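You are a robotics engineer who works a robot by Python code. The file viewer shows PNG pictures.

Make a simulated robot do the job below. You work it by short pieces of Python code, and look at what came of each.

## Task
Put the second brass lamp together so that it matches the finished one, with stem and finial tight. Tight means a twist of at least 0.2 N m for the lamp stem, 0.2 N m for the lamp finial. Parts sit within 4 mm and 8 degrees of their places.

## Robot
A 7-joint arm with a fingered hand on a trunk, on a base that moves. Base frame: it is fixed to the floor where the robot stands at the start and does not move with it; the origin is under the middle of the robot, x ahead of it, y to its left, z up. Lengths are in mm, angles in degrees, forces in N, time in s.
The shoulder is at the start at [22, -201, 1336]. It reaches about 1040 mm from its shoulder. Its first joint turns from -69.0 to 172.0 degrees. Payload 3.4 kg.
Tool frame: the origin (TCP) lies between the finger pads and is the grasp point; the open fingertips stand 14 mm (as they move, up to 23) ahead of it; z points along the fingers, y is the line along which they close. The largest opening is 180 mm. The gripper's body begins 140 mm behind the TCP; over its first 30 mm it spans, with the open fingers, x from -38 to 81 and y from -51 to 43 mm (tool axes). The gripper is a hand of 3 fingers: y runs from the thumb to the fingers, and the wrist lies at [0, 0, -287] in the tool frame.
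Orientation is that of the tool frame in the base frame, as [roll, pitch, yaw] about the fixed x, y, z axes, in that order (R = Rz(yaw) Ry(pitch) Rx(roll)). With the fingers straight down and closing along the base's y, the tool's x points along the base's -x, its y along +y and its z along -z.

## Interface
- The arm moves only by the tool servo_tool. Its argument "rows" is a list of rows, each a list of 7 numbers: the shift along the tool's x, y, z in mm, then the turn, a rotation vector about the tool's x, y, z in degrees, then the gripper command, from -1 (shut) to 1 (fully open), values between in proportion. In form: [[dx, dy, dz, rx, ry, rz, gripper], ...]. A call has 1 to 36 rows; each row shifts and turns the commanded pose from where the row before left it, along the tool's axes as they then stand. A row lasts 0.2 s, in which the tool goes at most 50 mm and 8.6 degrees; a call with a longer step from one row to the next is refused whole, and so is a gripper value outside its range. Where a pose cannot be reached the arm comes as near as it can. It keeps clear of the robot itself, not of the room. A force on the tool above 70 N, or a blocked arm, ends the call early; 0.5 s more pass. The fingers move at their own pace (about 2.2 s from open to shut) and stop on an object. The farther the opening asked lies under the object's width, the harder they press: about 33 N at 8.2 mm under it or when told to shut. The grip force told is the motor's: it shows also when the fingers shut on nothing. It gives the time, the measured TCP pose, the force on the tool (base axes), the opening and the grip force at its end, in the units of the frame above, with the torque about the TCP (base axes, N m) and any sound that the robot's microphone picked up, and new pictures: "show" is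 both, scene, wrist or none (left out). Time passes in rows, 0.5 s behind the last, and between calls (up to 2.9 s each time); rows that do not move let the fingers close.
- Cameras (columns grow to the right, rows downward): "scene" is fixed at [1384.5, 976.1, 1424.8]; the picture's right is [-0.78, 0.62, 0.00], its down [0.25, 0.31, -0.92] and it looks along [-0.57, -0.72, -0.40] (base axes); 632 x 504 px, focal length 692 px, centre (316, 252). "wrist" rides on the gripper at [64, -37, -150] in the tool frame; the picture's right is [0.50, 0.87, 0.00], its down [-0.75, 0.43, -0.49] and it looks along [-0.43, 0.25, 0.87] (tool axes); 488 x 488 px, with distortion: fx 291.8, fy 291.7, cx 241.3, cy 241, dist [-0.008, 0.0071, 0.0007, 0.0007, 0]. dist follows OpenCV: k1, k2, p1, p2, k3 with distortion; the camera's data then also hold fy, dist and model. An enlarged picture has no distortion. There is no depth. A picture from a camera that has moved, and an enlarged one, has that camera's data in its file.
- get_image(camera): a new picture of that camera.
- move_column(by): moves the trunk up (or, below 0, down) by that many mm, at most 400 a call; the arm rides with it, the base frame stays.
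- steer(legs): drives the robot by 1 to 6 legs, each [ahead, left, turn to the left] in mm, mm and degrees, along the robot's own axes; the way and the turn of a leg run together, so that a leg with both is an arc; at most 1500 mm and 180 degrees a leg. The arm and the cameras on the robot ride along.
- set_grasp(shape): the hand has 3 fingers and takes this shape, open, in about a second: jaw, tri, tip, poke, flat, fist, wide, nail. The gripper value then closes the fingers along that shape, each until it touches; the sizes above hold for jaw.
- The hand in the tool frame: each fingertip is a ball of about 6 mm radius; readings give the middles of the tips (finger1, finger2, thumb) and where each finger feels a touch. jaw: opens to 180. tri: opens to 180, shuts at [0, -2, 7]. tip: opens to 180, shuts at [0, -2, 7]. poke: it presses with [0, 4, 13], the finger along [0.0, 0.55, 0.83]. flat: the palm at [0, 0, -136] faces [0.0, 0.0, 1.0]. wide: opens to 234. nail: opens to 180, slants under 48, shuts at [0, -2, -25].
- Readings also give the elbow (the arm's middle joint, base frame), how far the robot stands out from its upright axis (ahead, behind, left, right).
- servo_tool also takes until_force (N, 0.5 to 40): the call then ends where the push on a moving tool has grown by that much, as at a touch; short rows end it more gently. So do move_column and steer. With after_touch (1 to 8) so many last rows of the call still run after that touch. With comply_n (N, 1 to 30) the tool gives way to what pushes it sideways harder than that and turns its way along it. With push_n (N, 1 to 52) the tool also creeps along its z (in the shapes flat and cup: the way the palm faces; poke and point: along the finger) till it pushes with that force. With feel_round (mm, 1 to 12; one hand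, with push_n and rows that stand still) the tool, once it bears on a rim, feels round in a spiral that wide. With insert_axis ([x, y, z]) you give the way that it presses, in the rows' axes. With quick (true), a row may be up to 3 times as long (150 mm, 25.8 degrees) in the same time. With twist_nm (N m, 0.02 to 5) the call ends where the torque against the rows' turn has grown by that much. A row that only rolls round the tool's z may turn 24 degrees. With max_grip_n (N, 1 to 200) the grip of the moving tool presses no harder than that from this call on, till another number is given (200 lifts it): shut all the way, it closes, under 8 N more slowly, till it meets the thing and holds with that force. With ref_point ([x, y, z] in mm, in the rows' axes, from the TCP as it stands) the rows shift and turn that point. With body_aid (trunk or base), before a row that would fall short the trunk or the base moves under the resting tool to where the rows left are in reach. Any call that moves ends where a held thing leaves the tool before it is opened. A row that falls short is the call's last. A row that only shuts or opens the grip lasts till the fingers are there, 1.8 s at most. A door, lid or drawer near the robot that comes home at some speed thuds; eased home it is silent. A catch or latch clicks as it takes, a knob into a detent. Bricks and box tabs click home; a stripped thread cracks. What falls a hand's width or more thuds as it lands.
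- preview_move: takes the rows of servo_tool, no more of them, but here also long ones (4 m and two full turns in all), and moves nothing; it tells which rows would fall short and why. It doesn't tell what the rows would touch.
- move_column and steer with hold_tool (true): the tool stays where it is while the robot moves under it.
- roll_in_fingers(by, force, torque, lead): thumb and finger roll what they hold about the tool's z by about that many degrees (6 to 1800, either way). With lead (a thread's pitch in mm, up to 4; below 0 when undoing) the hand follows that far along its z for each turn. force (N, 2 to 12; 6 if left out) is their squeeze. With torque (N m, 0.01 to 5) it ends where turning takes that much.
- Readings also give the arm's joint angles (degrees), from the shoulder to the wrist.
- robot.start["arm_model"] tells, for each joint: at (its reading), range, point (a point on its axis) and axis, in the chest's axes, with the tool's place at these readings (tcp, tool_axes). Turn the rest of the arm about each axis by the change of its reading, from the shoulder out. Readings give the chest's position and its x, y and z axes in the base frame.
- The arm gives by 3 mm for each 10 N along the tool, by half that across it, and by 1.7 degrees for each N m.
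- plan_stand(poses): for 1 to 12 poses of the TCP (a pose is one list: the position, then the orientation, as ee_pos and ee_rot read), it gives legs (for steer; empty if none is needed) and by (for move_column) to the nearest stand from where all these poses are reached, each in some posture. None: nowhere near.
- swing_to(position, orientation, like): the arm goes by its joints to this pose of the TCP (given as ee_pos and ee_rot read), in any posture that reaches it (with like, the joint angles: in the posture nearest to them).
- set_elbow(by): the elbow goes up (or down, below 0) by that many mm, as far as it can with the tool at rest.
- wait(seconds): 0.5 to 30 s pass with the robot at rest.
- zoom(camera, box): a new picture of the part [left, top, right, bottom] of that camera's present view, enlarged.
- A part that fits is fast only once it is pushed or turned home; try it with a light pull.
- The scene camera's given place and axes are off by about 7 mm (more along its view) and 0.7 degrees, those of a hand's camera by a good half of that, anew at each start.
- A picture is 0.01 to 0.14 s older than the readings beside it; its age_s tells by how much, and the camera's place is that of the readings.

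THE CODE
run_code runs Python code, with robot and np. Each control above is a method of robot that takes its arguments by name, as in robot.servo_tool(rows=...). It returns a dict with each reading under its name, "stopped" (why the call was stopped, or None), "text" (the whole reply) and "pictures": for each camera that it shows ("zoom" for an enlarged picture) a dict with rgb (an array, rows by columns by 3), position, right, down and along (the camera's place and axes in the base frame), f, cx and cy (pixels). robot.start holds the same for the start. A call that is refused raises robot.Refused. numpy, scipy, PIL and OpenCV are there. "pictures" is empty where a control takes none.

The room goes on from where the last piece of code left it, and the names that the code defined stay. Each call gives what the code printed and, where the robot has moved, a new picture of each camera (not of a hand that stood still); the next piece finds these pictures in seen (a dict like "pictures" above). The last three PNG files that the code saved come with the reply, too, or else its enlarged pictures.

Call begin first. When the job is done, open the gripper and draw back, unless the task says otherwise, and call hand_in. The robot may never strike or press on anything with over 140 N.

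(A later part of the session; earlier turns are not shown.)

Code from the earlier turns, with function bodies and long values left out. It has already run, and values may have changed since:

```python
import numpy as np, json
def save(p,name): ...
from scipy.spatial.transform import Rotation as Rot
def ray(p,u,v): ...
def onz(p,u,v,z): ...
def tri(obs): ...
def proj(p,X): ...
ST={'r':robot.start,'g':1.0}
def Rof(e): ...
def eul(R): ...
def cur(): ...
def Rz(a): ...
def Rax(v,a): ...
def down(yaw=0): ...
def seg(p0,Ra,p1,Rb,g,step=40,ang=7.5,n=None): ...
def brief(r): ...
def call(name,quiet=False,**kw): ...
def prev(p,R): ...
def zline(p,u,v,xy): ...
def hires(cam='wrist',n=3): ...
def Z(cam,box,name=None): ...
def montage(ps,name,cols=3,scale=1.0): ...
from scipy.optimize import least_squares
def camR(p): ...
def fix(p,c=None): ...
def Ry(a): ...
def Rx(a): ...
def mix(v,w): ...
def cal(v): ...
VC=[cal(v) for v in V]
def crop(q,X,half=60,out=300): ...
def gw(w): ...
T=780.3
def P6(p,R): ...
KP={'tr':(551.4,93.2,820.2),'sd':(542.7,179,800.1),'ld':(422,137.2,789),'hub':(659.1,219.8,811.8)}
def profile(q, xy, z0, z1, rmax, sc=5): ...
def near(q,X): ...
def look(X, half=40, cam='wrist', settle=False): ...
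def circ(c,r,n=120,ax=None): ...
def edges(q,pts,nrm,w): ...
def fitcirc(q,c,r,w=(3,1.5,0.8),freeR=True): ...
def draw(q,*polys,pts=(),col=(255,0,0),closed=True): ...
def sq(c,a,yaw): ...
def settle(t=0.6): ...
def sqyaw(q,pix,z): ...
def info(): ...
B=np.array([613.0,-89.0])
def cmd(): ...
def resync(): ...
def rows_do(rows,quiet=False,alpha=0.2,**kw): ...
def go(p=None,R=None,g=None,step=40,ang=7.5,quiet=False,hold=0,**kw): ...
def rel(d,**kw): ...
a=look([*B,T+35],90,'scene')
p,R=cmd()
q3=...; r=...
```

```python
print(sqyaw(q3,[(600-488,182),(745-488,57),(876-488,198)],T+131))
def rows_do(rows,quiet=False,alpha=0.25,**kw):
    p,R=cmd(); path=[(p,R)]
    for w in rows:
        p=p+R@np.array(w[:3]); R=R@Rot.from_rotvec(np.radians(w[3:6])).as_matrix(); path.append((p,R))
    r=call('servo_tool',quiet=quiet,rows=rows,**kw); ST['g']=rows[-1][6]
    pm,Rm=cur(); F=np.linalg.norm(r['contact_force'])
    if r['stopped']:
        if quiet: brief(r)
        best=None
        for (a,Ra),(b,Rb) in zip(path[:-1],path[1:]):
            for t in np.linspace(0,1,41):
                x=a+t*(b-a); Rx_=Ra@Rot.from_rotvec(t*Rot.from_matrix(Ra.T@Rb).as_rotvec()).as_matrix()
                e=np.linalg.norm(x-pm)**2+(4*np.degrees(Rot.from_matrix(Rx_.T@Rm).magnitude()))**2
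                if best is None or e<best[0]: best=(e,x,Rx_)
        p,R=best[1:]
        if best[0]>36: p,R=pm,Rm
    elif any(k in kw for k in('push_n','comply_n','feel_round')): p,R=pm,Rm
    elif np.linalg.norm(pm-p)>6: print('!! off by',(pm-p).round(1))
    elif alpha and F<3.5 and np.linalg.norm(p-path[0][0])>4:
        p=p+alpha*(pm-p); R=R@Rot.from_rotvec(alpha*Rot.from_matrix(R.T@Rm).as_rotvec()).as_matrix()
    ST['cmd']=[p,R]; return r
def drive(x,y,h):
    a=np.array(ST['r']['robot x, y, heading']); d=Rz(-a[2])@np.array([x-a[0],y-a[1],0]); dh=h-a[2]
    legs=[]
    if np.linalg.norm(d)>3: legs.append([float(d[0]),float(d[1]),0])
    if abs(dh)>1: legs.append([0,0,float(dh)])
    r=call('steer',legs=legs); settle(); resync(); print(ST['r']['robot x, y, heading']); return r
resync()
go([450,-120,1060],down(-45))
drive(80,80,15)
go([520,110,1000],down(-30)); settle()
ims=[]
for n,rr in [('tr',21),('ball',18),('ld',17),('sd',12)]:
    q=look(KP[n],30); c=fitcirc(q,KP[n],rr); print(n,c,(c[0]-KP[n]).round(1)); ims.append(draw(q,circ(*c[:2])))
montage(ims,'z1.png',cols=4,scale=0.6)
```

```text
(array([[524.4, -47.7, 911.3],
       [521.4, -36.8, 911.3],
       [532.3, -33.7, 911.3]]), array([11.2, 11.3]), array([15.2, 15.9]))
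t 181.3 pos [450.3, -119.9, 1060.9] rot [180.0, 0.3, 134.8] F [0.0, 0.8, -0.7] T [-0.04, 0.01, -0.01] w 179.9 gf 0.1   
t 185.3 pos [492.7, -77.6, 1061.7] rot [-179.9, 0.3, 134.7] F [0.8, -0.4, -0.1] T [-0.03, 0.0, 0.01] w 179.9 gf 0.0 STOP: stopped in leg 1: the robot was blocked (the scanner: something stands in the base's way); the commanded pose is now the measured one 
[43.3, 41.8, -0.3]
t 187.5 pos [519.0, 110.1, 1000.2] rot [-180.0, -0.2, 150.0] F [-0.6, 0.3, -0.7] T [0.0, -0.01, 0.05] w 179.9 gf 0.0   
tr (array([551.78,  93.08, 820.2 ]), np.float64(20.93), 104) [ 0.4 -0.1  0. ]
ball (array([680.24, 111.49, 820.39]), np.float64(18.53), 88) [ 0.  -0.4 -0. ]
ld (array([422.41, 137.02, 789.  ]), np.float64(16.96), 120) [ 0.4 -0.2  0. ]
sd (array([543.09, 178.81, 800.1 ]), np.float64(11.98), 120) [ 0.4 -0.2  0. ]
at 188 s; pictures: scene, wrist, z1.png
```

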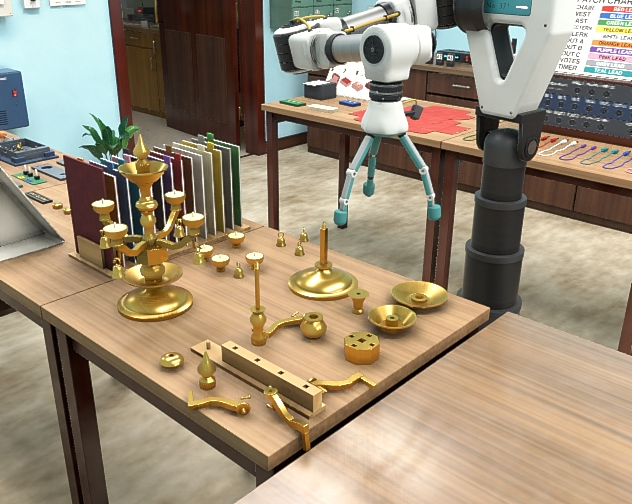

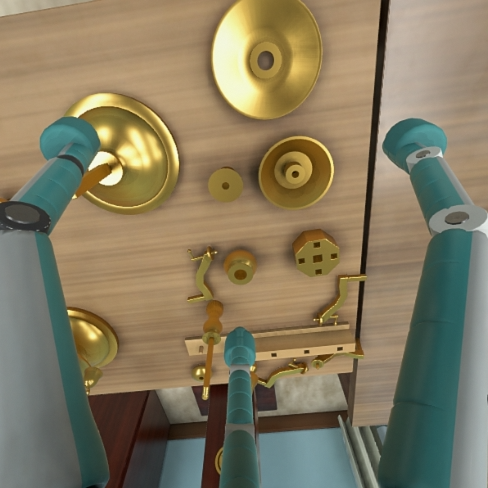

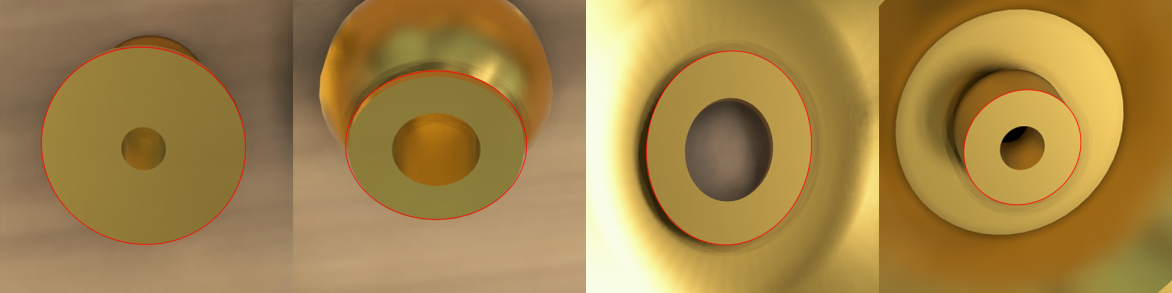

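```python
for uv in [(875,140),(1095,320),(838,165),(1100,355),(1060,290),(1300,200),(1030,95),(1235,235)]: print(uv,onz(VC[0],*uv,50).round(),onz(VC[0],*uv,150).round())
Rv=Ry(20)@down(-30)
r=prev([330,-150,1020],Rv)
go([330,-150,1020],Rv); settle()
q=cal(hires(n=2))
grid=[np.array([[x,-600,0],[x,600,0]]) for x in range(-300,601,100)]+[np.array([[-300,y,0],[600,y,0]]) for y in range(-600,601,100)]
save(draw(q,*grid,pts=[(0,0,0),(400,0,0),(400,200,0)]),'z1.png'); print(ST['r']['stands out'])
```

```text
(875, 140) [ 207. -187.   50.] [ 221. -195.  150.]
(1095, 320) [221. 170.  50.] [234. 132. 150.]
(838, 165) [ 250. -210.   50.] [ 260. -217.  150.]
(1100, 355) [249. 204.  50.] [260. 164. 150.]
(1060, 290) [218. 108.  50.] [231.  75. 150.]
(1300, 200) [ -6. 293.  50.] [ 25. 246. 150.]
(1030, 95) [ 80. -58.  50.] [105. -77. 150.]
(1235, 235) [ 61. 253.  50.] [ 87. 209. 150.]
every row is in reach
fingertips at the last pose, as now bent (base frame): [[283.0, -66.0, 1029.0], [419.0, -151.0, 980.0], [283.0, -234.0, 1030.0]]
t 190.4 pos [330.7, -152.0, 1018.4] rot [-169.9, -17.1, 148.4] F [-0.2, -0.2, 0.8] T [-0.03, 0.0, 0.01] w 179.9 gf 0.0   
[436.0, 287.0, 269.0, 600.0]
at 191 s; pictures: scene, wrist, z1.png
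```

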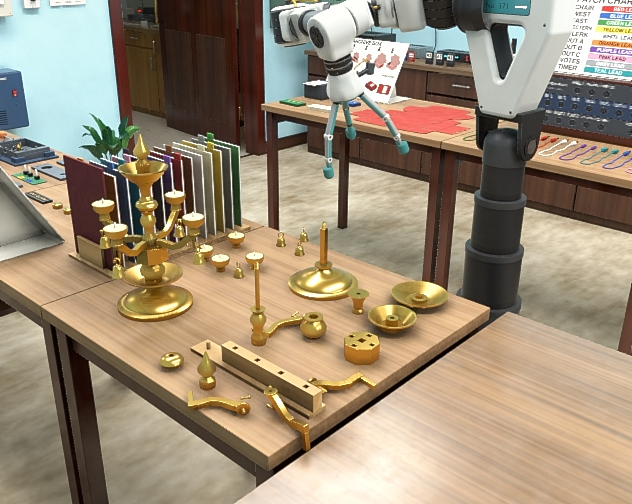

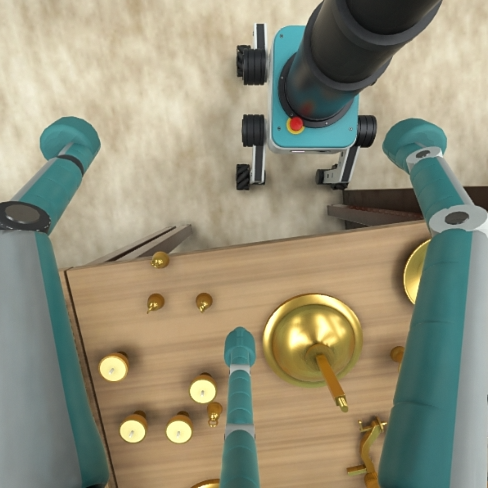

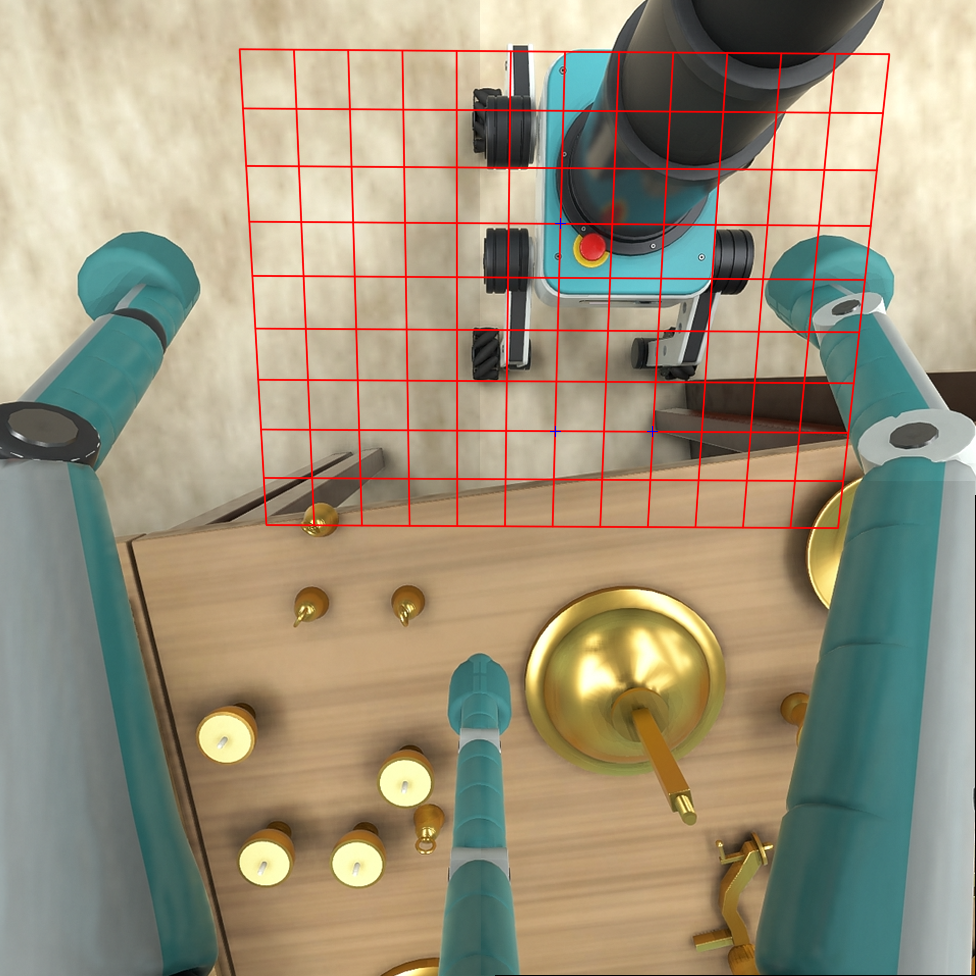

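```python
def fitmodel(qs,curves,p0,R0_,w=(3,1.5,0.8,0.5),free=(1,1,1,1,1,1),prior=None):
    # curves: list of (N,3) point arrays in the object frame, each with tangents from neighbours
    if isinstance(qs,dict): qs=[qs]
    Pm=np.vstack(curves); Tm=np.vstack([np.gradient(c,axis=0) for c in curves]); Tm/=np.linalg.norm(Tm,axis=1)[:,None]
    free=np.array(free,bool); p0=np.array(p0,float); x=np.zeros(6)
    def pose(x): return p0+x[:3],R0_@Rot.from_rotvec(np.radians(x[3:])).as_matrix()
    for wi in w:
        p,R=pose(x); D=[]
        for q in qs:
            sc=q['f']/np.dot(p-q['position'],q['along'])
            a=proj(q,Pm@R.T+p); t=proj(q,(Pm+0.1*Tm)@R.T+p)-a; n=np.stack([t[:,1],-t[:,0]],1); n/=np.linalg.norm(n,axis=1)[:,None]+1e-9
            e,ok=edges(q,a,n,max(2,wi*sc)); D.append((q,e[ok],n[ok],Pm[ok],sc))
        def f(y):
            xx=x.copy(); xx[free]=y; p,R=pose(xx)
            return np.concatenate([((proj(q,P_@R.T+p)-e)*n).sum(1)/sc for q,e,n,P_,sc in D]+[y*0.01])
        s=least_squares(f,x[free],loss='cauchy',f_scale=0.12*wi+0.03); x[free]=s.x
    p,R=pose(x); return p,R,(int((np.abs(s.fun)<0.25).sum()),len(s.fun))
def tf(curves,p,R): return [c@R.T+p for c in curves]
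def intool(q,p,R=None):
    pt,Rt=q['tool']; return (Rt.T@(np.array(p)-pt), None if R is None else Rt.T@R)
def tilt(R): return np.degrees(R[:2,2]).round(1)
L=np.array([528.3,-40.6]); LYAW=15.5
call('move_column',by=-100); resync()
go([422.3,137.1,960],down(-30),g=gw(140),hold=2); settle()
q=look([422,137,T+17],70); c=fitcirc(q,[422.3,137.1,T+17],58); print(c)
go([*c[0][:2],T+40],step=15,until_force=4); go([*c[0][:2],T+14.5+7],step=3,until_force=3)
r=go(g=gw(100),hold=3,max_grip_n=10); info()
rel([0,0,30],step=5,hold=1); r=call('wait',seconds=1); info()
pt,Rt=cur(); q=look(pt+[0,0,-7],70)
LD=[circ([0,0,17],58),circ([0,0,9],17,60),circ([0,0,9],9,40)]
p,R,n=fitmodel(q,LD,pt+[0,0,-7-15.5],np.eye(3),free=(1,1,1,1,1,0)); print(intool(q,p)[0].round(2),tilt(R),n)
montage([draw(q,*tf(LD,p,R)),look(pt,70,'scene')],'z1.png',cols=2)
```

```text
t 192.8 pos [330.5, -149.4, 921.1] rot [-169.8, -16.9, 148.4] F [-0.1, 0.4, -0.1] T [-0.01, -0.02, -0.01] w 179.9 gf 0.2   
t 195.3 pos [421.3, 138.0, 960.1] rot [180.0, -0.6, 150.1] F [-0.6, -0.1, 0.6] T [0.01, 0.01, 0.01] w 139.0 gf 0.2   
(array([422.22, 137.29, 797.3 ]), np.float64(57.93), 119)
t 201.9 pos [422.0, 135.9, 819.6] rot [-179.9, -0.2, 150.1] F [0.1, 1.4, 0.3] T [-0.01, -0.04, 0.0] w 139.0 gf 0.1   
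t 203.7 pos [422.0, 136.6, 799.9] rot [-179.9, -0.2, 150.1] F [0.4, -0.9, -0.2] T [0.0, 0.0, 0.02] w 139.0 gf 0.0   
t 205.3 pos [421.9, 135.5, 799.8] rot [-180.0, -0.2, 150.1] F [-0.1, -0.3, -0.7] T [0.01, -0.02, -0.01] w 105.6 gf 9.6   
tips [[52.4, 30.0, 7.5], [-51.1, 29.6, 7.2], [0.1, -58.7, 7.5]] touch [[48.9, 28.5, 5.2], [-48.8, 28.9, 4.1], [-0.4, -55.7, 4.9]] w 105.6 gf 9.6 J [72.9, 15.3, -97.3, 120.8, 67.6, -89.3, 46.7] elbow [434.3, -229.8, 1103.7]
t 206.9 pos [422.2, 136.5, 830.2] rot [-179.9, -0.2, 150.1] F [-0.8, 0.1, -3.6] T [0.02, 0.01, 0.03] w 105.5 gf 9.8   
t 207.9 pos [422.3, 136.6, 830.2] rot [-179.9, -0.2, 150.1] F [1.0, -0.1, -3.5] T [-0.02, -0.01, 0.0] w 105.5 gf 9.8   
tips [[52.4, 30.0, 7.5], [-51.1, 29.6, 7.2], [0.1, -58.7, 7.5]] touch [[49.3, 28.3, 4.6], [-49.0, 28.7, 4.5], [-0.3, -55.8, 4.8]] w 105.5 gf 9.8 J [75.0, 15.4, -94.5, 122.8, 71.1, -91.6, 47.7] elbow [437.2, -228.8, 1122.0]
[-0.05  0.53 19.95] [-0.8  0.2] (182, 206)
at 208 s; pictures: scene, wrist, z1.png
```

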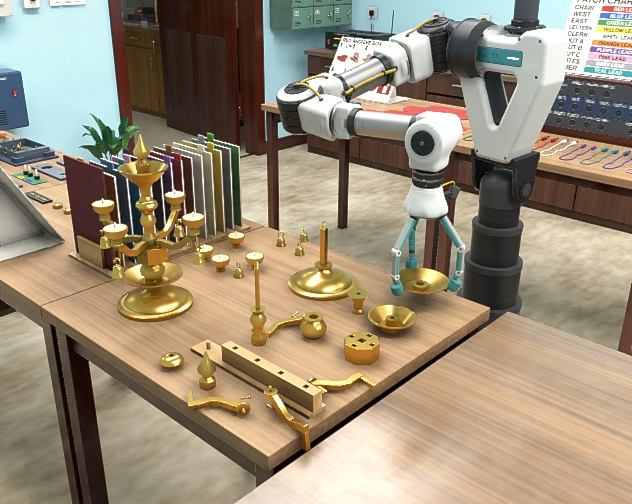

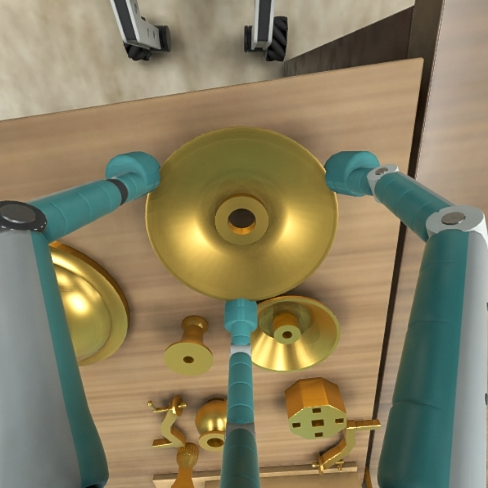

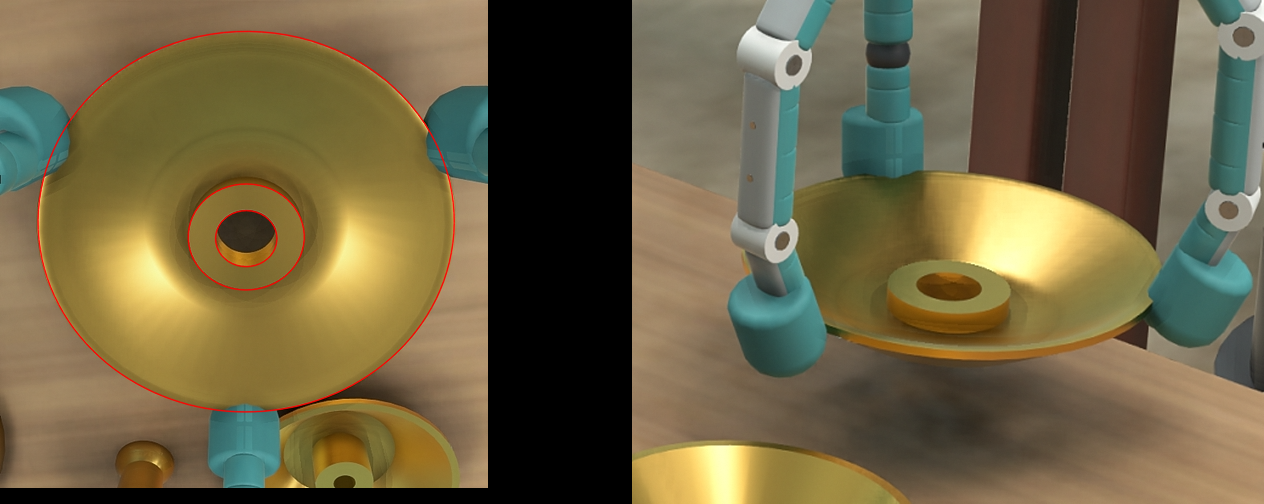

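```python
OFF=intool(q,p)[0]
def over(xy,zb,R=None,off=None):
    # TCP pose that puts the held part's origin at xy, zb
    R=cmd()[1] if R is None else R; off=OFF if off is None else off
    return np.array([xy[0],xy[1],zb])-R@off
rel([0,0,150]); go(over(L,T+175),step=25); go(over(L,T+134),step=3,until_force=3); settle()
def meas_ld():
    pt,Rt=cur(); q=look(pt+Rt@OFF+[0,0,9],22)
    p,R,n=fitmodel(q,LD[1:],q['tool'][0]+q['tool'][1]@OFF,np.eye(3),w=(1.5,0.8,0.5),free=(1,1,0,0,0,0))
    c=fitcirc(q,[*L,T+145],3.0,w=(1.5,0.8,0.4))
    print('part',p.round(2),n,'stub',c,'d',(c[0]-p)[:2].round(2)); return draw(q,*tf(LD[1:],p,R),circ(*c[:2]),sq([*c[0][:2],T+131],12,LYAW)),(c[0]-p)[:2]
a,d=meas_ld(); save(a,'z1.png')
```

```text
t 209.3 pos [424.5, 136.4, 980.2] rot [-180.0, -0.2, 150.1] F [0.3, 0.2, -3.3] T [0.01, 0.02, 0.02] w 105.1 gf 9.9   
t 211.7 pos [526.9, -42.8, 973.6] rot [-180.0, -0.2, 150.1] F [0.1, -0.5, -2.9] T [-0.01, 0.05, -0.01] w 105.3 gf 10.2   
t 215.1 pos [528.1, -41.6, 934.7] rot [-179.9, -0.2, 150.1] F [0.3, -0.7, -4.6] T [-0.01, -0.02, 0.03] w 105.2 gf 9.8   
part [528.49 -41.25 914.29] (98, 101) stub (array([529.03, -41.58, 925.3 ]), np.float64(3.13), 106) d [ 0.54 -0.33]
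at 216 s; pictures: scene, wrist, z1.png
```

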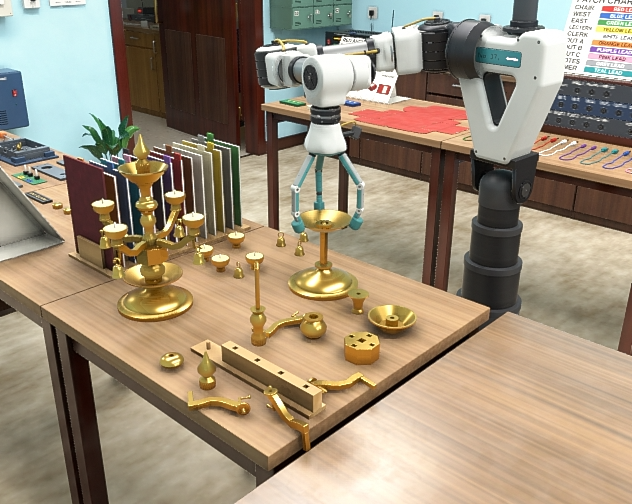

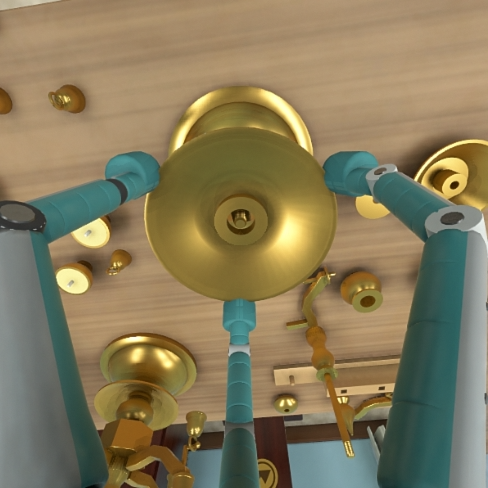

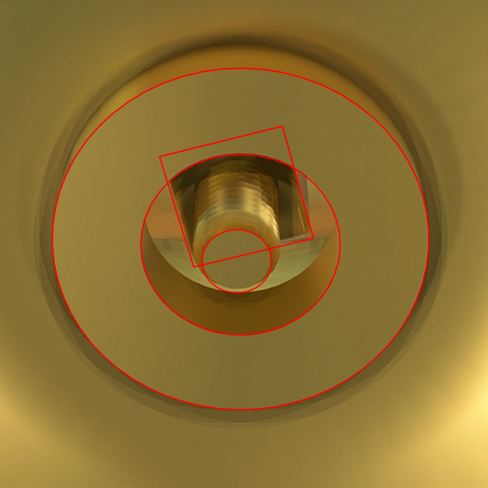

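```python
rel([d[0],d[1],0],hold=1,quiet=True)
r=rel([0,0,-16],step=1,until_force=3)
if not r['stopped']:
    r=rel([0,0,-62],step=3,until_force=4)
    if not r['stopped']: r=rel([0,0,-14],step=1,until_force=4)
r=call('wait',seconds=0.6); print('bottom above table',cur()[0][2]-OFF[2]-T)
save(look([*L,T+90],80,'scene'),'z1.png')
```

```text
t 220.0 pos [528.1, -40.3, 917.6] rot [-179.9, -0.2, 150.1] F [0.7, -0.6, -3.7] T [0.0, -0.04, -0.01] w 104.8 gf 10.3   
t 224.8 pos [528.0, -42.8, 855.2] rot [-179.9, -0.2, 150.1] F [-0.2, -0.4, -3.8] T [0.02, 0.01, 0.0] w 105.0 gf 10.0   
t 228.2 pos [527.4, -42.0, 840.5] rot [-179.7, -0.3, 150.0] F [-1.4, -0.5, -3.7] T [0.01, -0.01, -0.01] w 96.4 gf 3.6   
t 228.8 pos [527.5, -41.8, 841.0] rot [-179.8, -0.2, 150.0] F [-0.5, -0.5, -1.5] T [-0.03, 0.04, -0.03] w 99.6 gf 0.8   
bottom above table 40.74617586137674
at 229 s; pictures: scene, wrist, z1.png
```

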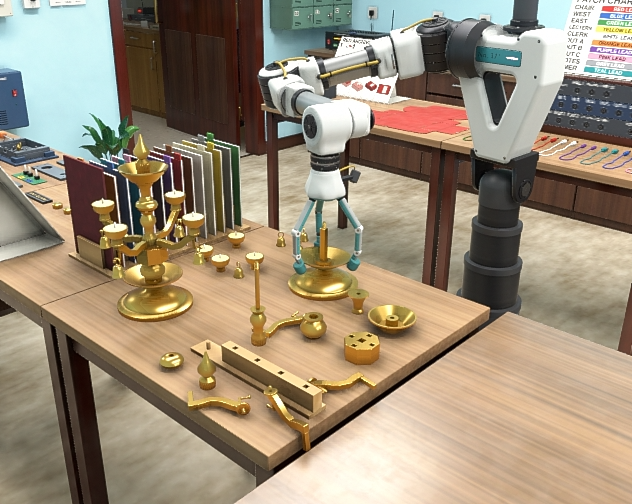

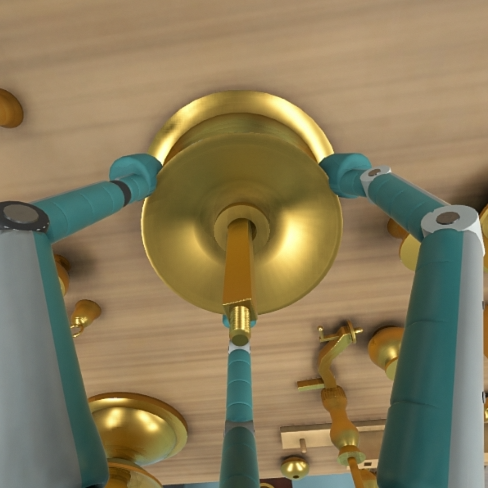

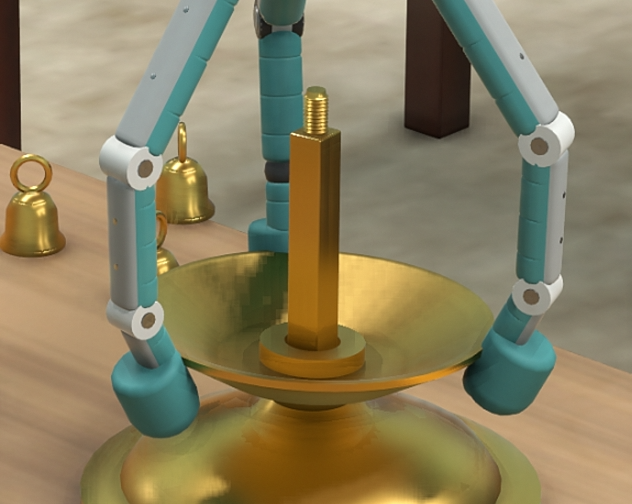

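```python
go(g=gw(150),hold=1,quiet=True); rel([0,0,130],step=10,until_force=5); go(g=1,quiet=True); settle()
def meas_post():
    q=look([*L,T+135],14); c=fitcirc(q,[*L,T+145],3.1,w=(2,1,0.4)); return q,c
q1,c1=meas_post(); q=look([*L,T+67],70); p,R,n=fitmodel(q,LD[:2],[*L,T+50],np.eye(3),w=(2,1,0.5),free=(1,1,1,1,1,0))
print('stub',c1,'dish',p.round(2),tilt(R),n); c=fitcirc(q,[*L,T+67],58); print(c)
DREF=c1[0][:2]-c[0][:2]
ims=[draw(q1,circ(*c1[:2])),draw(q,*tf(LD[:2],p,R))]
go([680.2,111.7,1000],down(-60),g=gw(80),hold=2); go([680.2,111.7,900],step=20); settle()
q=look(KP['ball'],35); c=fitcirc(q,KP['ball'],9,w=(2,1,0.5)); print(c); ims.append(draw(q,circ(*c[:2]))); info()
montage(ims,'z1.png',scale=0.7)
```

```text
t 236.3 pos [529.0, -42.9, 970.0] rot [179.9, -0.3, 150.1] F [0.7, -0.5, 0.0] T [0.02, 0.03, 0.01] w 150.0 gf 0.0   
stub (array([528.55, -41.82, 925.3 ]), np.float64(3.9), 104) dish [530.97 -40.83 829.09] [-1.1 -0.2] (154, 178)
(array([530.6 , -40.92, 847.3 ]), np.float64(57.98), 106)
t 239.8 pos [678.3, 112.2, 998.4] rot [-179.9, -0.2, 120.2] F [0.6, 0.0, -0.3] T [0.0, 0.01, 0.02] w 79.2 gf 0.1   
t 241.3 pos [677.7, 112.8, 900.9] rot [-179.9, -0.2, 120.2] F [0.3, -0.2, 0.1] T [-0.01, -0.02, 0.0] w 79.4 gf 0.1   
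(array([680.26, 113.1 , 820.39]), np.float64(9.06), 120)
tips [[40.1, 23.7, 7.0], [-39.9, 23.0, 7.0], [0.0, -46.4, 7.3]] touch None w 79.4 gf 0.0 J [84.2, 8.4, -85.6, 77.9, 81.4, -91.5, 38.9] elbow [458.0, -182.8, 1182.9]
at 242 s; pictures: scene, wrist, z1.png
```

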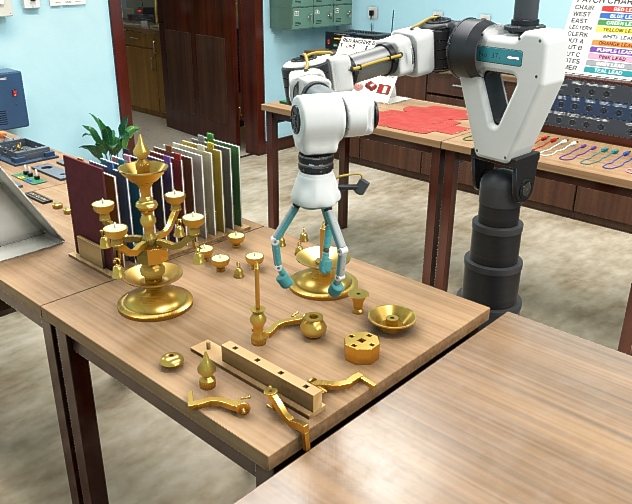

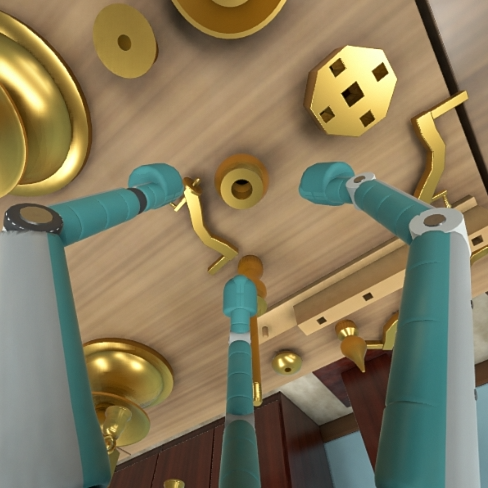

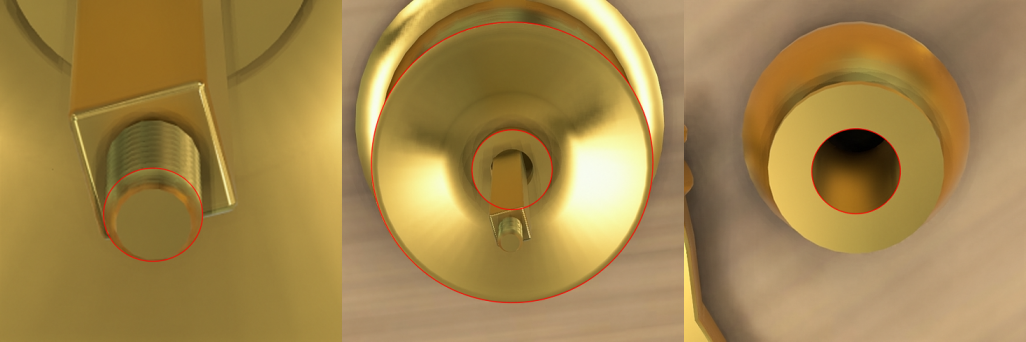

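```python
c1=fitcirc(q1,[*onz(q1,153/0.7,225/0.7,T+145)[:2],T+145],3.1,w=(0.5,0.3),freeR=False); print(c1, sqyaw(q1,[(69/0.7,116/0.7),(204/0.7,82/0.7),(237/0.7,206/0.7)],T+131))
go([680.2,112,850],down(-70),g=gw(72),step=10,until_force=4); go([680.2,112,T+19+7],step=3,until_force=3)
r=go(g=-1,hold=3,max_grip_n=15); info()
rel([0,0,40],step=5,hold=1); r=call('wait',seconds=0.6); info()
BL=[circ([0,0,40],18,80),circ([0,0,40],9,60)]
pt,Rt=cur(); q=look(pt+[0,0,8],32)
p,R,n=fitmodel(q,BL,pt+[0,0,-7-19],np.eye(3),w=(3,1.5,0.8),free=(1,1,1,0,0,0)); print(intool(q,p)[0].round(2),tilt(R),n)
p,R,n=fitmodel(q,BL,p,R,w=(0.8,0.5),free=(1,1,1,1,1,0)); print(intool(q,p)[0].round(2),tilt(R),n)
montage([draw(q,*tf(BL,p,R)),look(pt,40,'scene')],'z1.png',cols=2,scale=0.8)
```

```text
(array([529.45, -41.89, 925.3 ]), 3.1, 115) (array([[525.4, -48.7, 911.3],
       [522.3, -37.6, 911.3],
       [533.1, -34.6, 911.3]]), array([11.5, 11.2]), array([15.2, 15.5]))
t 244.4 pos [681.1, 112.7, 849.8] rot [-179.8, 0.1, 109.8] F [0.3, -0.2, 0.0] T [0.04, 0.01, -0.01] w 72.3 gf 0.1   
t 248.1 pos [679.0, 113.9, 805.2] rot [-179.8, 0.1, 109.8] F [0.9, -0.6, 0.2] T [-0.02, -0.02, 0.01] w 72.3 gf 0.0   
t 250.2 pos [680.2, 113.6, 803.6] rot [-179.8, 0.1, 109.8] F [-1.2, 0.4, 0.3] T [0.0, 0.0, -0.02] w 43.0 gf 15.4   
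tips [[24.0, 13.6, 7.1], [-22.8, 13.7, 7.0], [0.7, -26.3, 6.2]] touch [[21.1, 12.2, 6.6], [-19.7, 12.4, 6.9], [-0.2, -23.0, 6.0]] w 43.0 gf 15.4 J [77.4, 6.6, -89.5, 72.5, 76.0, -84.6, 46.7] elbow [447.4, -168.9, 1134.3]
t 252.2 pos [680.8, 110.7, 844.9] rot [-179.8, 0.1, 109.8] F [0.2, 0.2, -2.9] T [0.01, -0.01, 0.0] w 43.3 gf 14.8   
t 252.8 pos [680.9, 110.7, 844.8] rot [-179.8, 0.1, 109.8] F [-0.7, 0.2, -3.5] T [-0.02, -0.01, -0.01] w 43.3 gf 14.8   
tips [[22.7, 14.1, 7.3], [-23.5, 12.8, 6.9], [0.3, -25.8, 6.3]] touch [[20.2, 12.7, 5.9], [-21.5, 11.2, 7.0], [0.0, -22.7, 6.4]] w 43.3 gf 14.8 J [79.9, 7.6, -87.2, 75.5, 77.6, -88.2, 47.8] elbow [451.8, -177.0, 1156.4]
[-1.24  0.44 23.85] [0. 0.] (127, 128)
[-1.23  0.12 23.75] [0.4 0.2] (130, 130)
at 253 s; pictures: scene, wrist, z1.png
```

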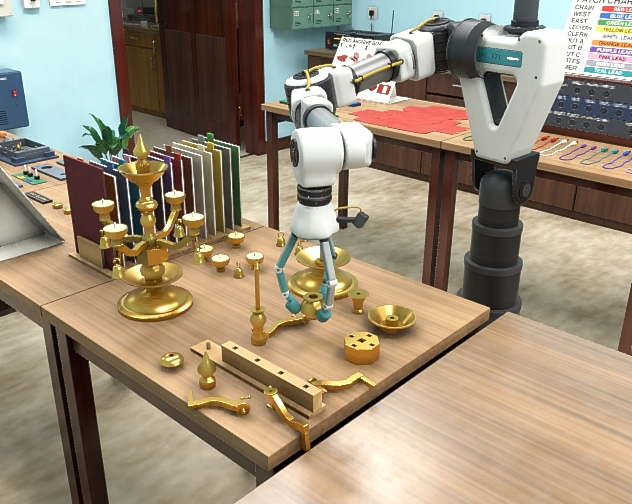

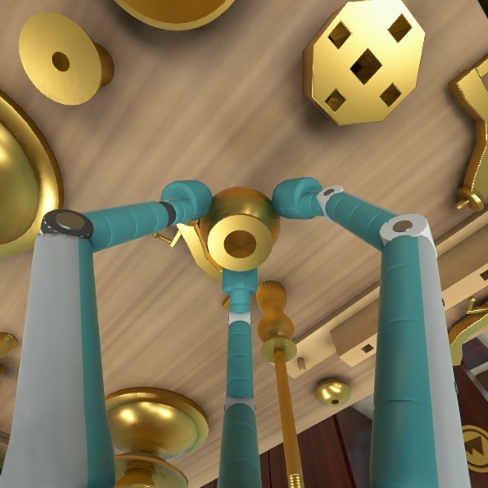

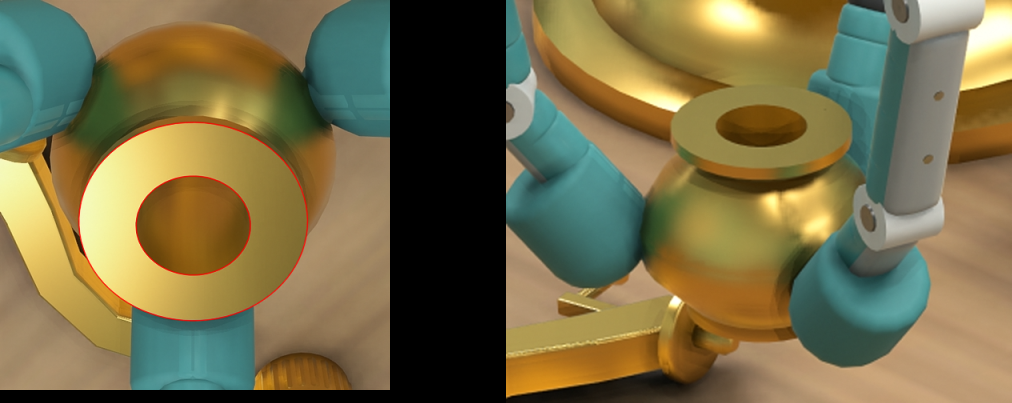

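```python
OFF=np.array([-1.23,0.3,23.8]); L=np.array([528.9,-41.3]); DREF=np.array([-1.25,-0.85])
def align_dish(show=False):
    settle(); q=look([*L,T+67],70); c=fitcirc(q,[*(L-DREF),T+67],58,w=(2.5,1,0.5)); pt,Rt=q['tool']; part=pt+Rt@OFF
    d=c[0][:2]+DREF-part[:2]; print('dish',c,'part',part.round(1),'d',d.round(2)); return d,draw(q,circ(*c[:2]))
rel([0,0,135],quiet=True); go(over(L,T+172,down(-30)),down(-30),step=25); r=go(over(L,T+136),step=3,until_force=3)
d,a=align_dish()
rel([d[0],d[1],0],hold=1,quiet=True)
r=rel([0,0,-18],step=1,until_force=3)
if not r['stopped']:
    r=go(over(cmd()[0][:2]+(cmd()[1]@OFF)[:2],T+64),step=3,until_force=4)
    if not r['stopped']: r=rel([0,0,-8],step=1,until_force=3)
r=call('wait',seconds=0.6); print('bottom above table',cur()[0][2]-OFF[2]-T)
montage([a,look([*L,T+100],70,'scene')],'z1.png',cols=2,scale=0.7)
```

```text
t 256.5 pos [528.3, -41.9, 975.7] rot [-179.9, 0.0, 150.0] F [0.3, 0.3, -2.1] T [0.01, 0.02, -0.01] w 42.6 gf 15.1   
t 259.3 pos [529.5, -41.9, 940.7] rot [-179.8, -0.1, 150.0] F [-0.7, 0.3, -2.9] T [0.01, 0.01, 0.0] w 42.8 gf 15.0   
dish (array([530.18, -40.2 , 847.3 ]), np.float64(57.98), 57) part [530.4 -41.6 916.5] d [-1.46  0.6 ]
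t 264.9 pos [526.6, -42.3, 919.7] rot [-179.8, -0.1, 150.0] F [0.4, -0.3, -3.5] T [-0.07, 0.01, -0.01] w 42.8 gf 14.9   
t 269.1 pos [526.5, -40.1, 867.0] rot [-179.8, -0.1, 150.0] F [-0.1, -0.3, -3.6] T [-0.02, -0.01, 0.02] w 42.5 gf 14.6   
t 271.3 pos [527.2, -40.2, 862.7] rot [-179.8, -0.1, 150.0] F [-0.4, 0.9, -2.4] T [0.02, 0.01, -0.01] w 42.5 gf 14.8 STOP: stopped in row 8: the force on the tool changed by as much as was asked; the commanded pose now lies on the row's line, as far along as the tool got 
t 271.9 pos [527.2, -40.2, 862.7] rot [-179.8, -0.1, 150.0] F [-0.1, -0.1, -2.4] T [0.0, 0.03, 0.01] w 42.5 gf 15.4   
bottom above table 58.600000000000136
at 272 s; pictures: scene, wrist, z1.png
```

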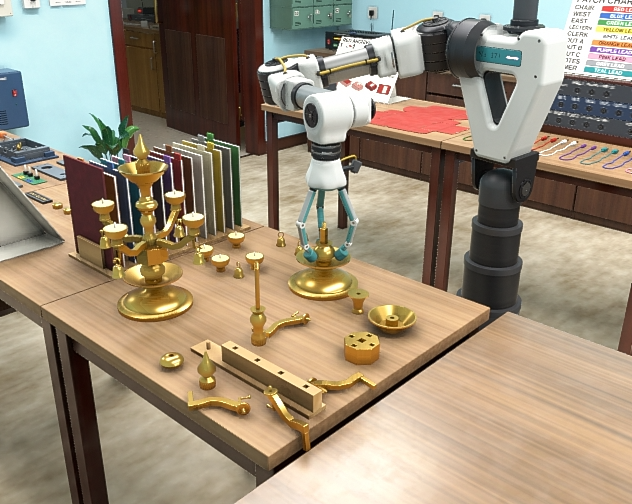

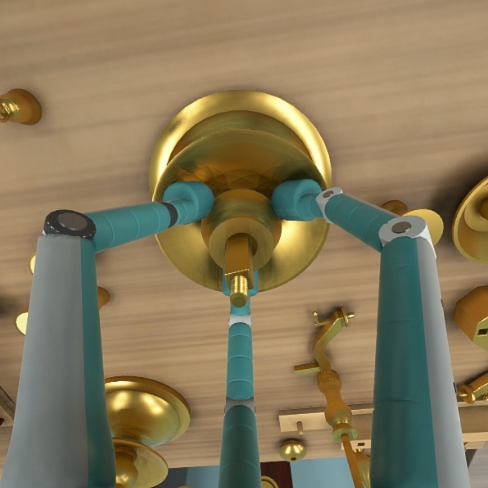

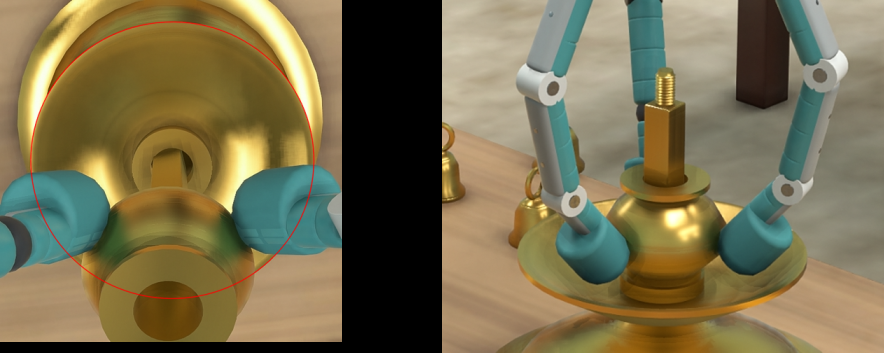

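```python
go(g=gw(75),hold=1,quiet=True); rel([0,0,120],step=10,until_force=5,quiet=True); settle()
q=look([*L,T+110],30); cb=fitcirc(q,[*L,T+99],18,w=(2,1,0.5)); print('ball top',cb); q1=look([*L,T+135],14)
go([640,200,1000],down(-40),g=gw(100),quiet=True); go([659,220,900],step=20); settle(); info()
qh=look(KP['hub'],38)
montage([draw(q,circ(*cb[:2])),q1,qh],'z1.png')
```

```text
ball top (array([529.5 , -40.22, 879.3 ]), np.float64(18.11), 100)
t 283.3 pos [659.6, 220.1, 899.6] rot [179.8, -0.1, 140.1] F [0.8, 0.4, -0.8] T [0.02, -0.02, -0.02] w 99.4 gf 0.0   
tips [[47.5, 28.5, 6.6], [-48.5, 28.3, 6.7], [0.0, -56.5, 6.6]] touch None w 99.4 gf 0.1 J [84.0, -6.0, -86.0, 66.0, 80.3, -90.9, 21.5] elbow [448.3, -86.1, 1187.2]
at 284 s; pictures: scene, wrist, z1.png
```

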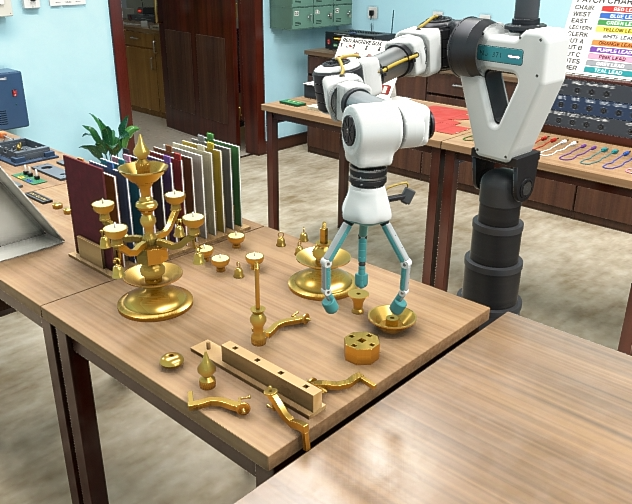

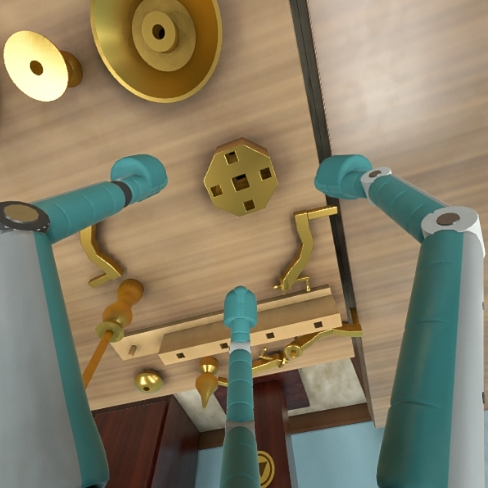

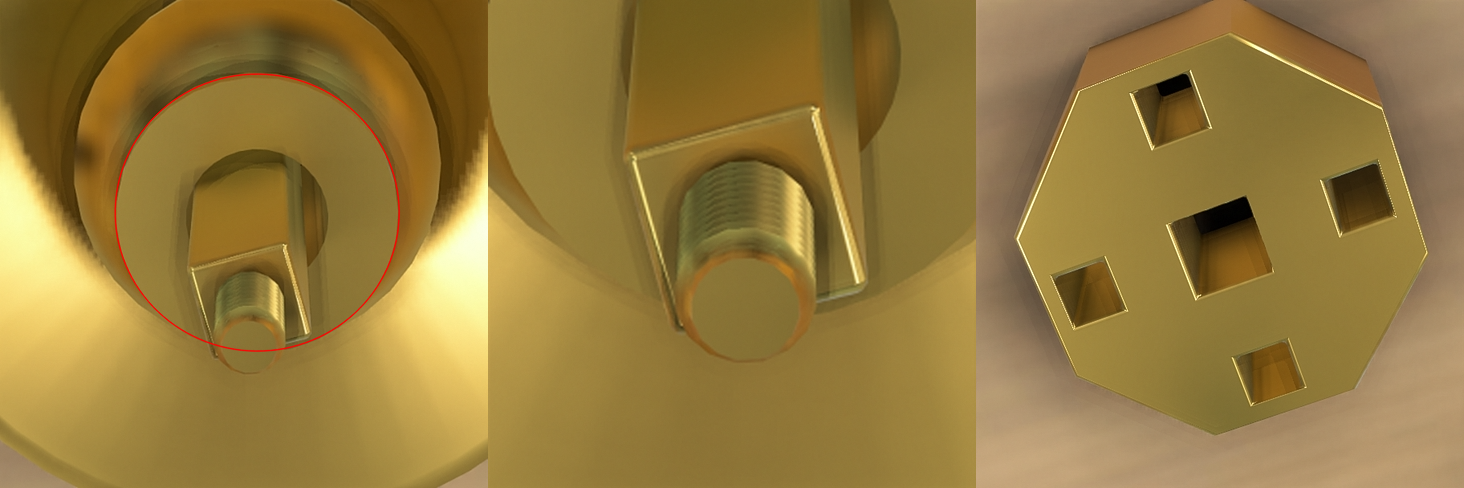

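```python
o=976
for pix in [[(1166,225),(1248,196),(1275,273),(1196,301),(1166,225)],[(1129,94),(1191,71),(1212,128),(1152,151),(1129,94)],[(1320,179),(1381,158),(1398,216),(1339,237),(1320,179)],[(1050,276),(1107,256),(1128,311),(1074,330),(1050,276)],[(1231,356),(1290,336),(1307,388),(1252,406),(1231,356)],[(1077,91),(1230,33),(1383,108),(1428,254),(1354,390),(1217,435),(1078,376),(1014,237),(1077,91)]]:
    X,Ls,A=sqyaw(qh,[(a-o,b) for a,b in pix],T+32); print(X[:-1].mean(0).round(1),Ls,A)
print(sqyaw(q1,[(626-488,153),(819-488,103),(866-488,286)],T+131))
```

```text
[659.6 219.8 812.3] [13.4 13.  13.2 13.1] [10.3 10.  10.9 10.7]
[637.4 216.  812.3] [9.8 8.9 9.7 9.1] [10.4 10.7 11.4 11.4]
[655.1 242.1 812.3] [9.7 9.5 9.6 9.6] [ 9.9  9.3 10.9 10. ]
[663.2 198.2 812.3] [9.6 9.5 9.3 9.6] [10.2  9.  10.6 11.1]
[681.  224.2 812.3] [10.   9.4  9.5  9.4] [10.4  8.7 10.1 12.1]
[659.2 220.1 812.3] [24.1 25.3 23.9 25.2 23.7 24.8 24.8 24.7] [ 10.7 -34.8  10.4 -34.4  10.3 -34.5  11.5 -35.3]
(array([[525.5, -47.9, 911.3],
       [522.4, -36.8, 911.3],
       [533.5, -33.9, 911.3]]), array([11.5, 11.4]), array([15.5, 14.9]))
at 284 s; pictures: none, as the robot has not moved
```

```python
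def line(a,b,n=None,m=0.12):
    a=np.array(a,float);b=np.array(b,float); n=n or max(4,int(np.linalg.norm(b-a)/1.0)); return a+np.linspace(m,1-m,n)[:,None]*(b-a)
def poly(P_): return [line(P_[i],P_[(i+1)%len(P_)]) for i in range(len(P_))]
octa=np.array([[32.2*np.cos(np.radians(22.5+45*k)),32.2*np.sin(np.radians(22.5+45*k)),32] for k in range(8)])
HB=poly(sq([0,0,32],13.0,0))+sum([poly(sq(Rz(90*k)@[22.3,0,32],9.4,0)) for k in range(4)],[])+poly(octa)
p,R,n=fitmodel(qh,HB,[659.4,220,T],Rz(10.3),w=(1,0.5),free=(1,1,1,0,0,1)); print(p,eul(R),n)
go([659.4,220,850],down(-34.7),g=gw(82),step=10,until_force=4); go([659.4,220,T+20+7],step=3,until_force=3)
r=go(g=-1,hold=3,max_grip_n=30); info()
rel([0,0,40],step=5,hold=1); r=call('wait',seconds=0.6); info()
pt,Rt=cur(); q=look(pt+[0,0,4],42)
p,R,n=fitmodel(q,HB,q['tool'][0]+[0,0,-7-19],Rz(10.3),w=(2.5,1.5,0.8,0.5)); print(intool(q,p)[0].round(2),eul(R),n)
OFF,ROFF=intool(q,p,R)
montage([draw(q,*tf(HB,p,R)),look(pt,50,'scene')],'z1.png',cols=2,scale=0.8)
```

```text
[659.69390753 219.95348252 778.85327822] [ 0.         0.        10.1239629] (307, 392)
t 286.4 pos [658.6, 219.5, 851.6] rot [-180.0, 0.2, 145.5] F [-0.5, -0.5, 0.8] T [-0.02, -0.02, -0.02] w 81.9 gf 0.0   
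t 289.9 pos [658.5, 219.7, 806.7] rot [-180.0, -0.1, 145.4] F [1.2, 0.2, 0.1] T [-0.04, 0.03, 0.02] w 81.9 gf 0.1   
t 292.6 pos [659.3, 221.0, 806.1] rot [179.8, -0.1, 145.4] F [0.4, 0.3, 0.2] T [0.07, -0.08, -0.01] w 57.0 gf 29.6   
tips [[28.1, 18.5, 6.7], [-28.1, 18.9, 6.9], [-0.1, -33.8, 6.1]] touch [[26.0, 15.1, 7.2], [-26.2, 16.1, 6.8], [-0.4, -31.2, 6.0]] w 57.0 gf 29.6 J [77.8, -7.6, -91.1, 61.0, 76.6, -83.6, 14.1] elbow [435.7, -77.7, 1142.4]
t 295.2 pos [658.2, 220.5, 846.6] rot [180.0, 0.0, 145.4] F [0.6, -0.6, -6.7] T [-0.01, -0.01, -0.04] w 57.3 gf 30.0   
t 295.8 pos [658.2, 220.0, 846.1] rot [180.0, 0.0, 145.4] F [1.1, -0.4, -5.8] T [0.02, -0.01, -0.01] w 57.3 gf 29.6   
tips [[27.8, 15.6, 7.1], [-27.7, 17.3, 7.0], [-0.3, -35.0, 5.9]] touch [[25.6, 14.2, 7.1], [-26.2, 15.3, 7.1], [-0.4, -32.2, 5.8]] w 57.3 gf 29.6 J [80.9, -6.4, -89.4, 64.4, 78.7, -86.7, 15.6] elbow [448.5, -82.6, 1163.0]
[-0.52 -2.28 26.31] [-0.06239848  0.95600532  9.84937783] (292, 357)
at 296 s; pictures: scene, wrist, z1.png
```

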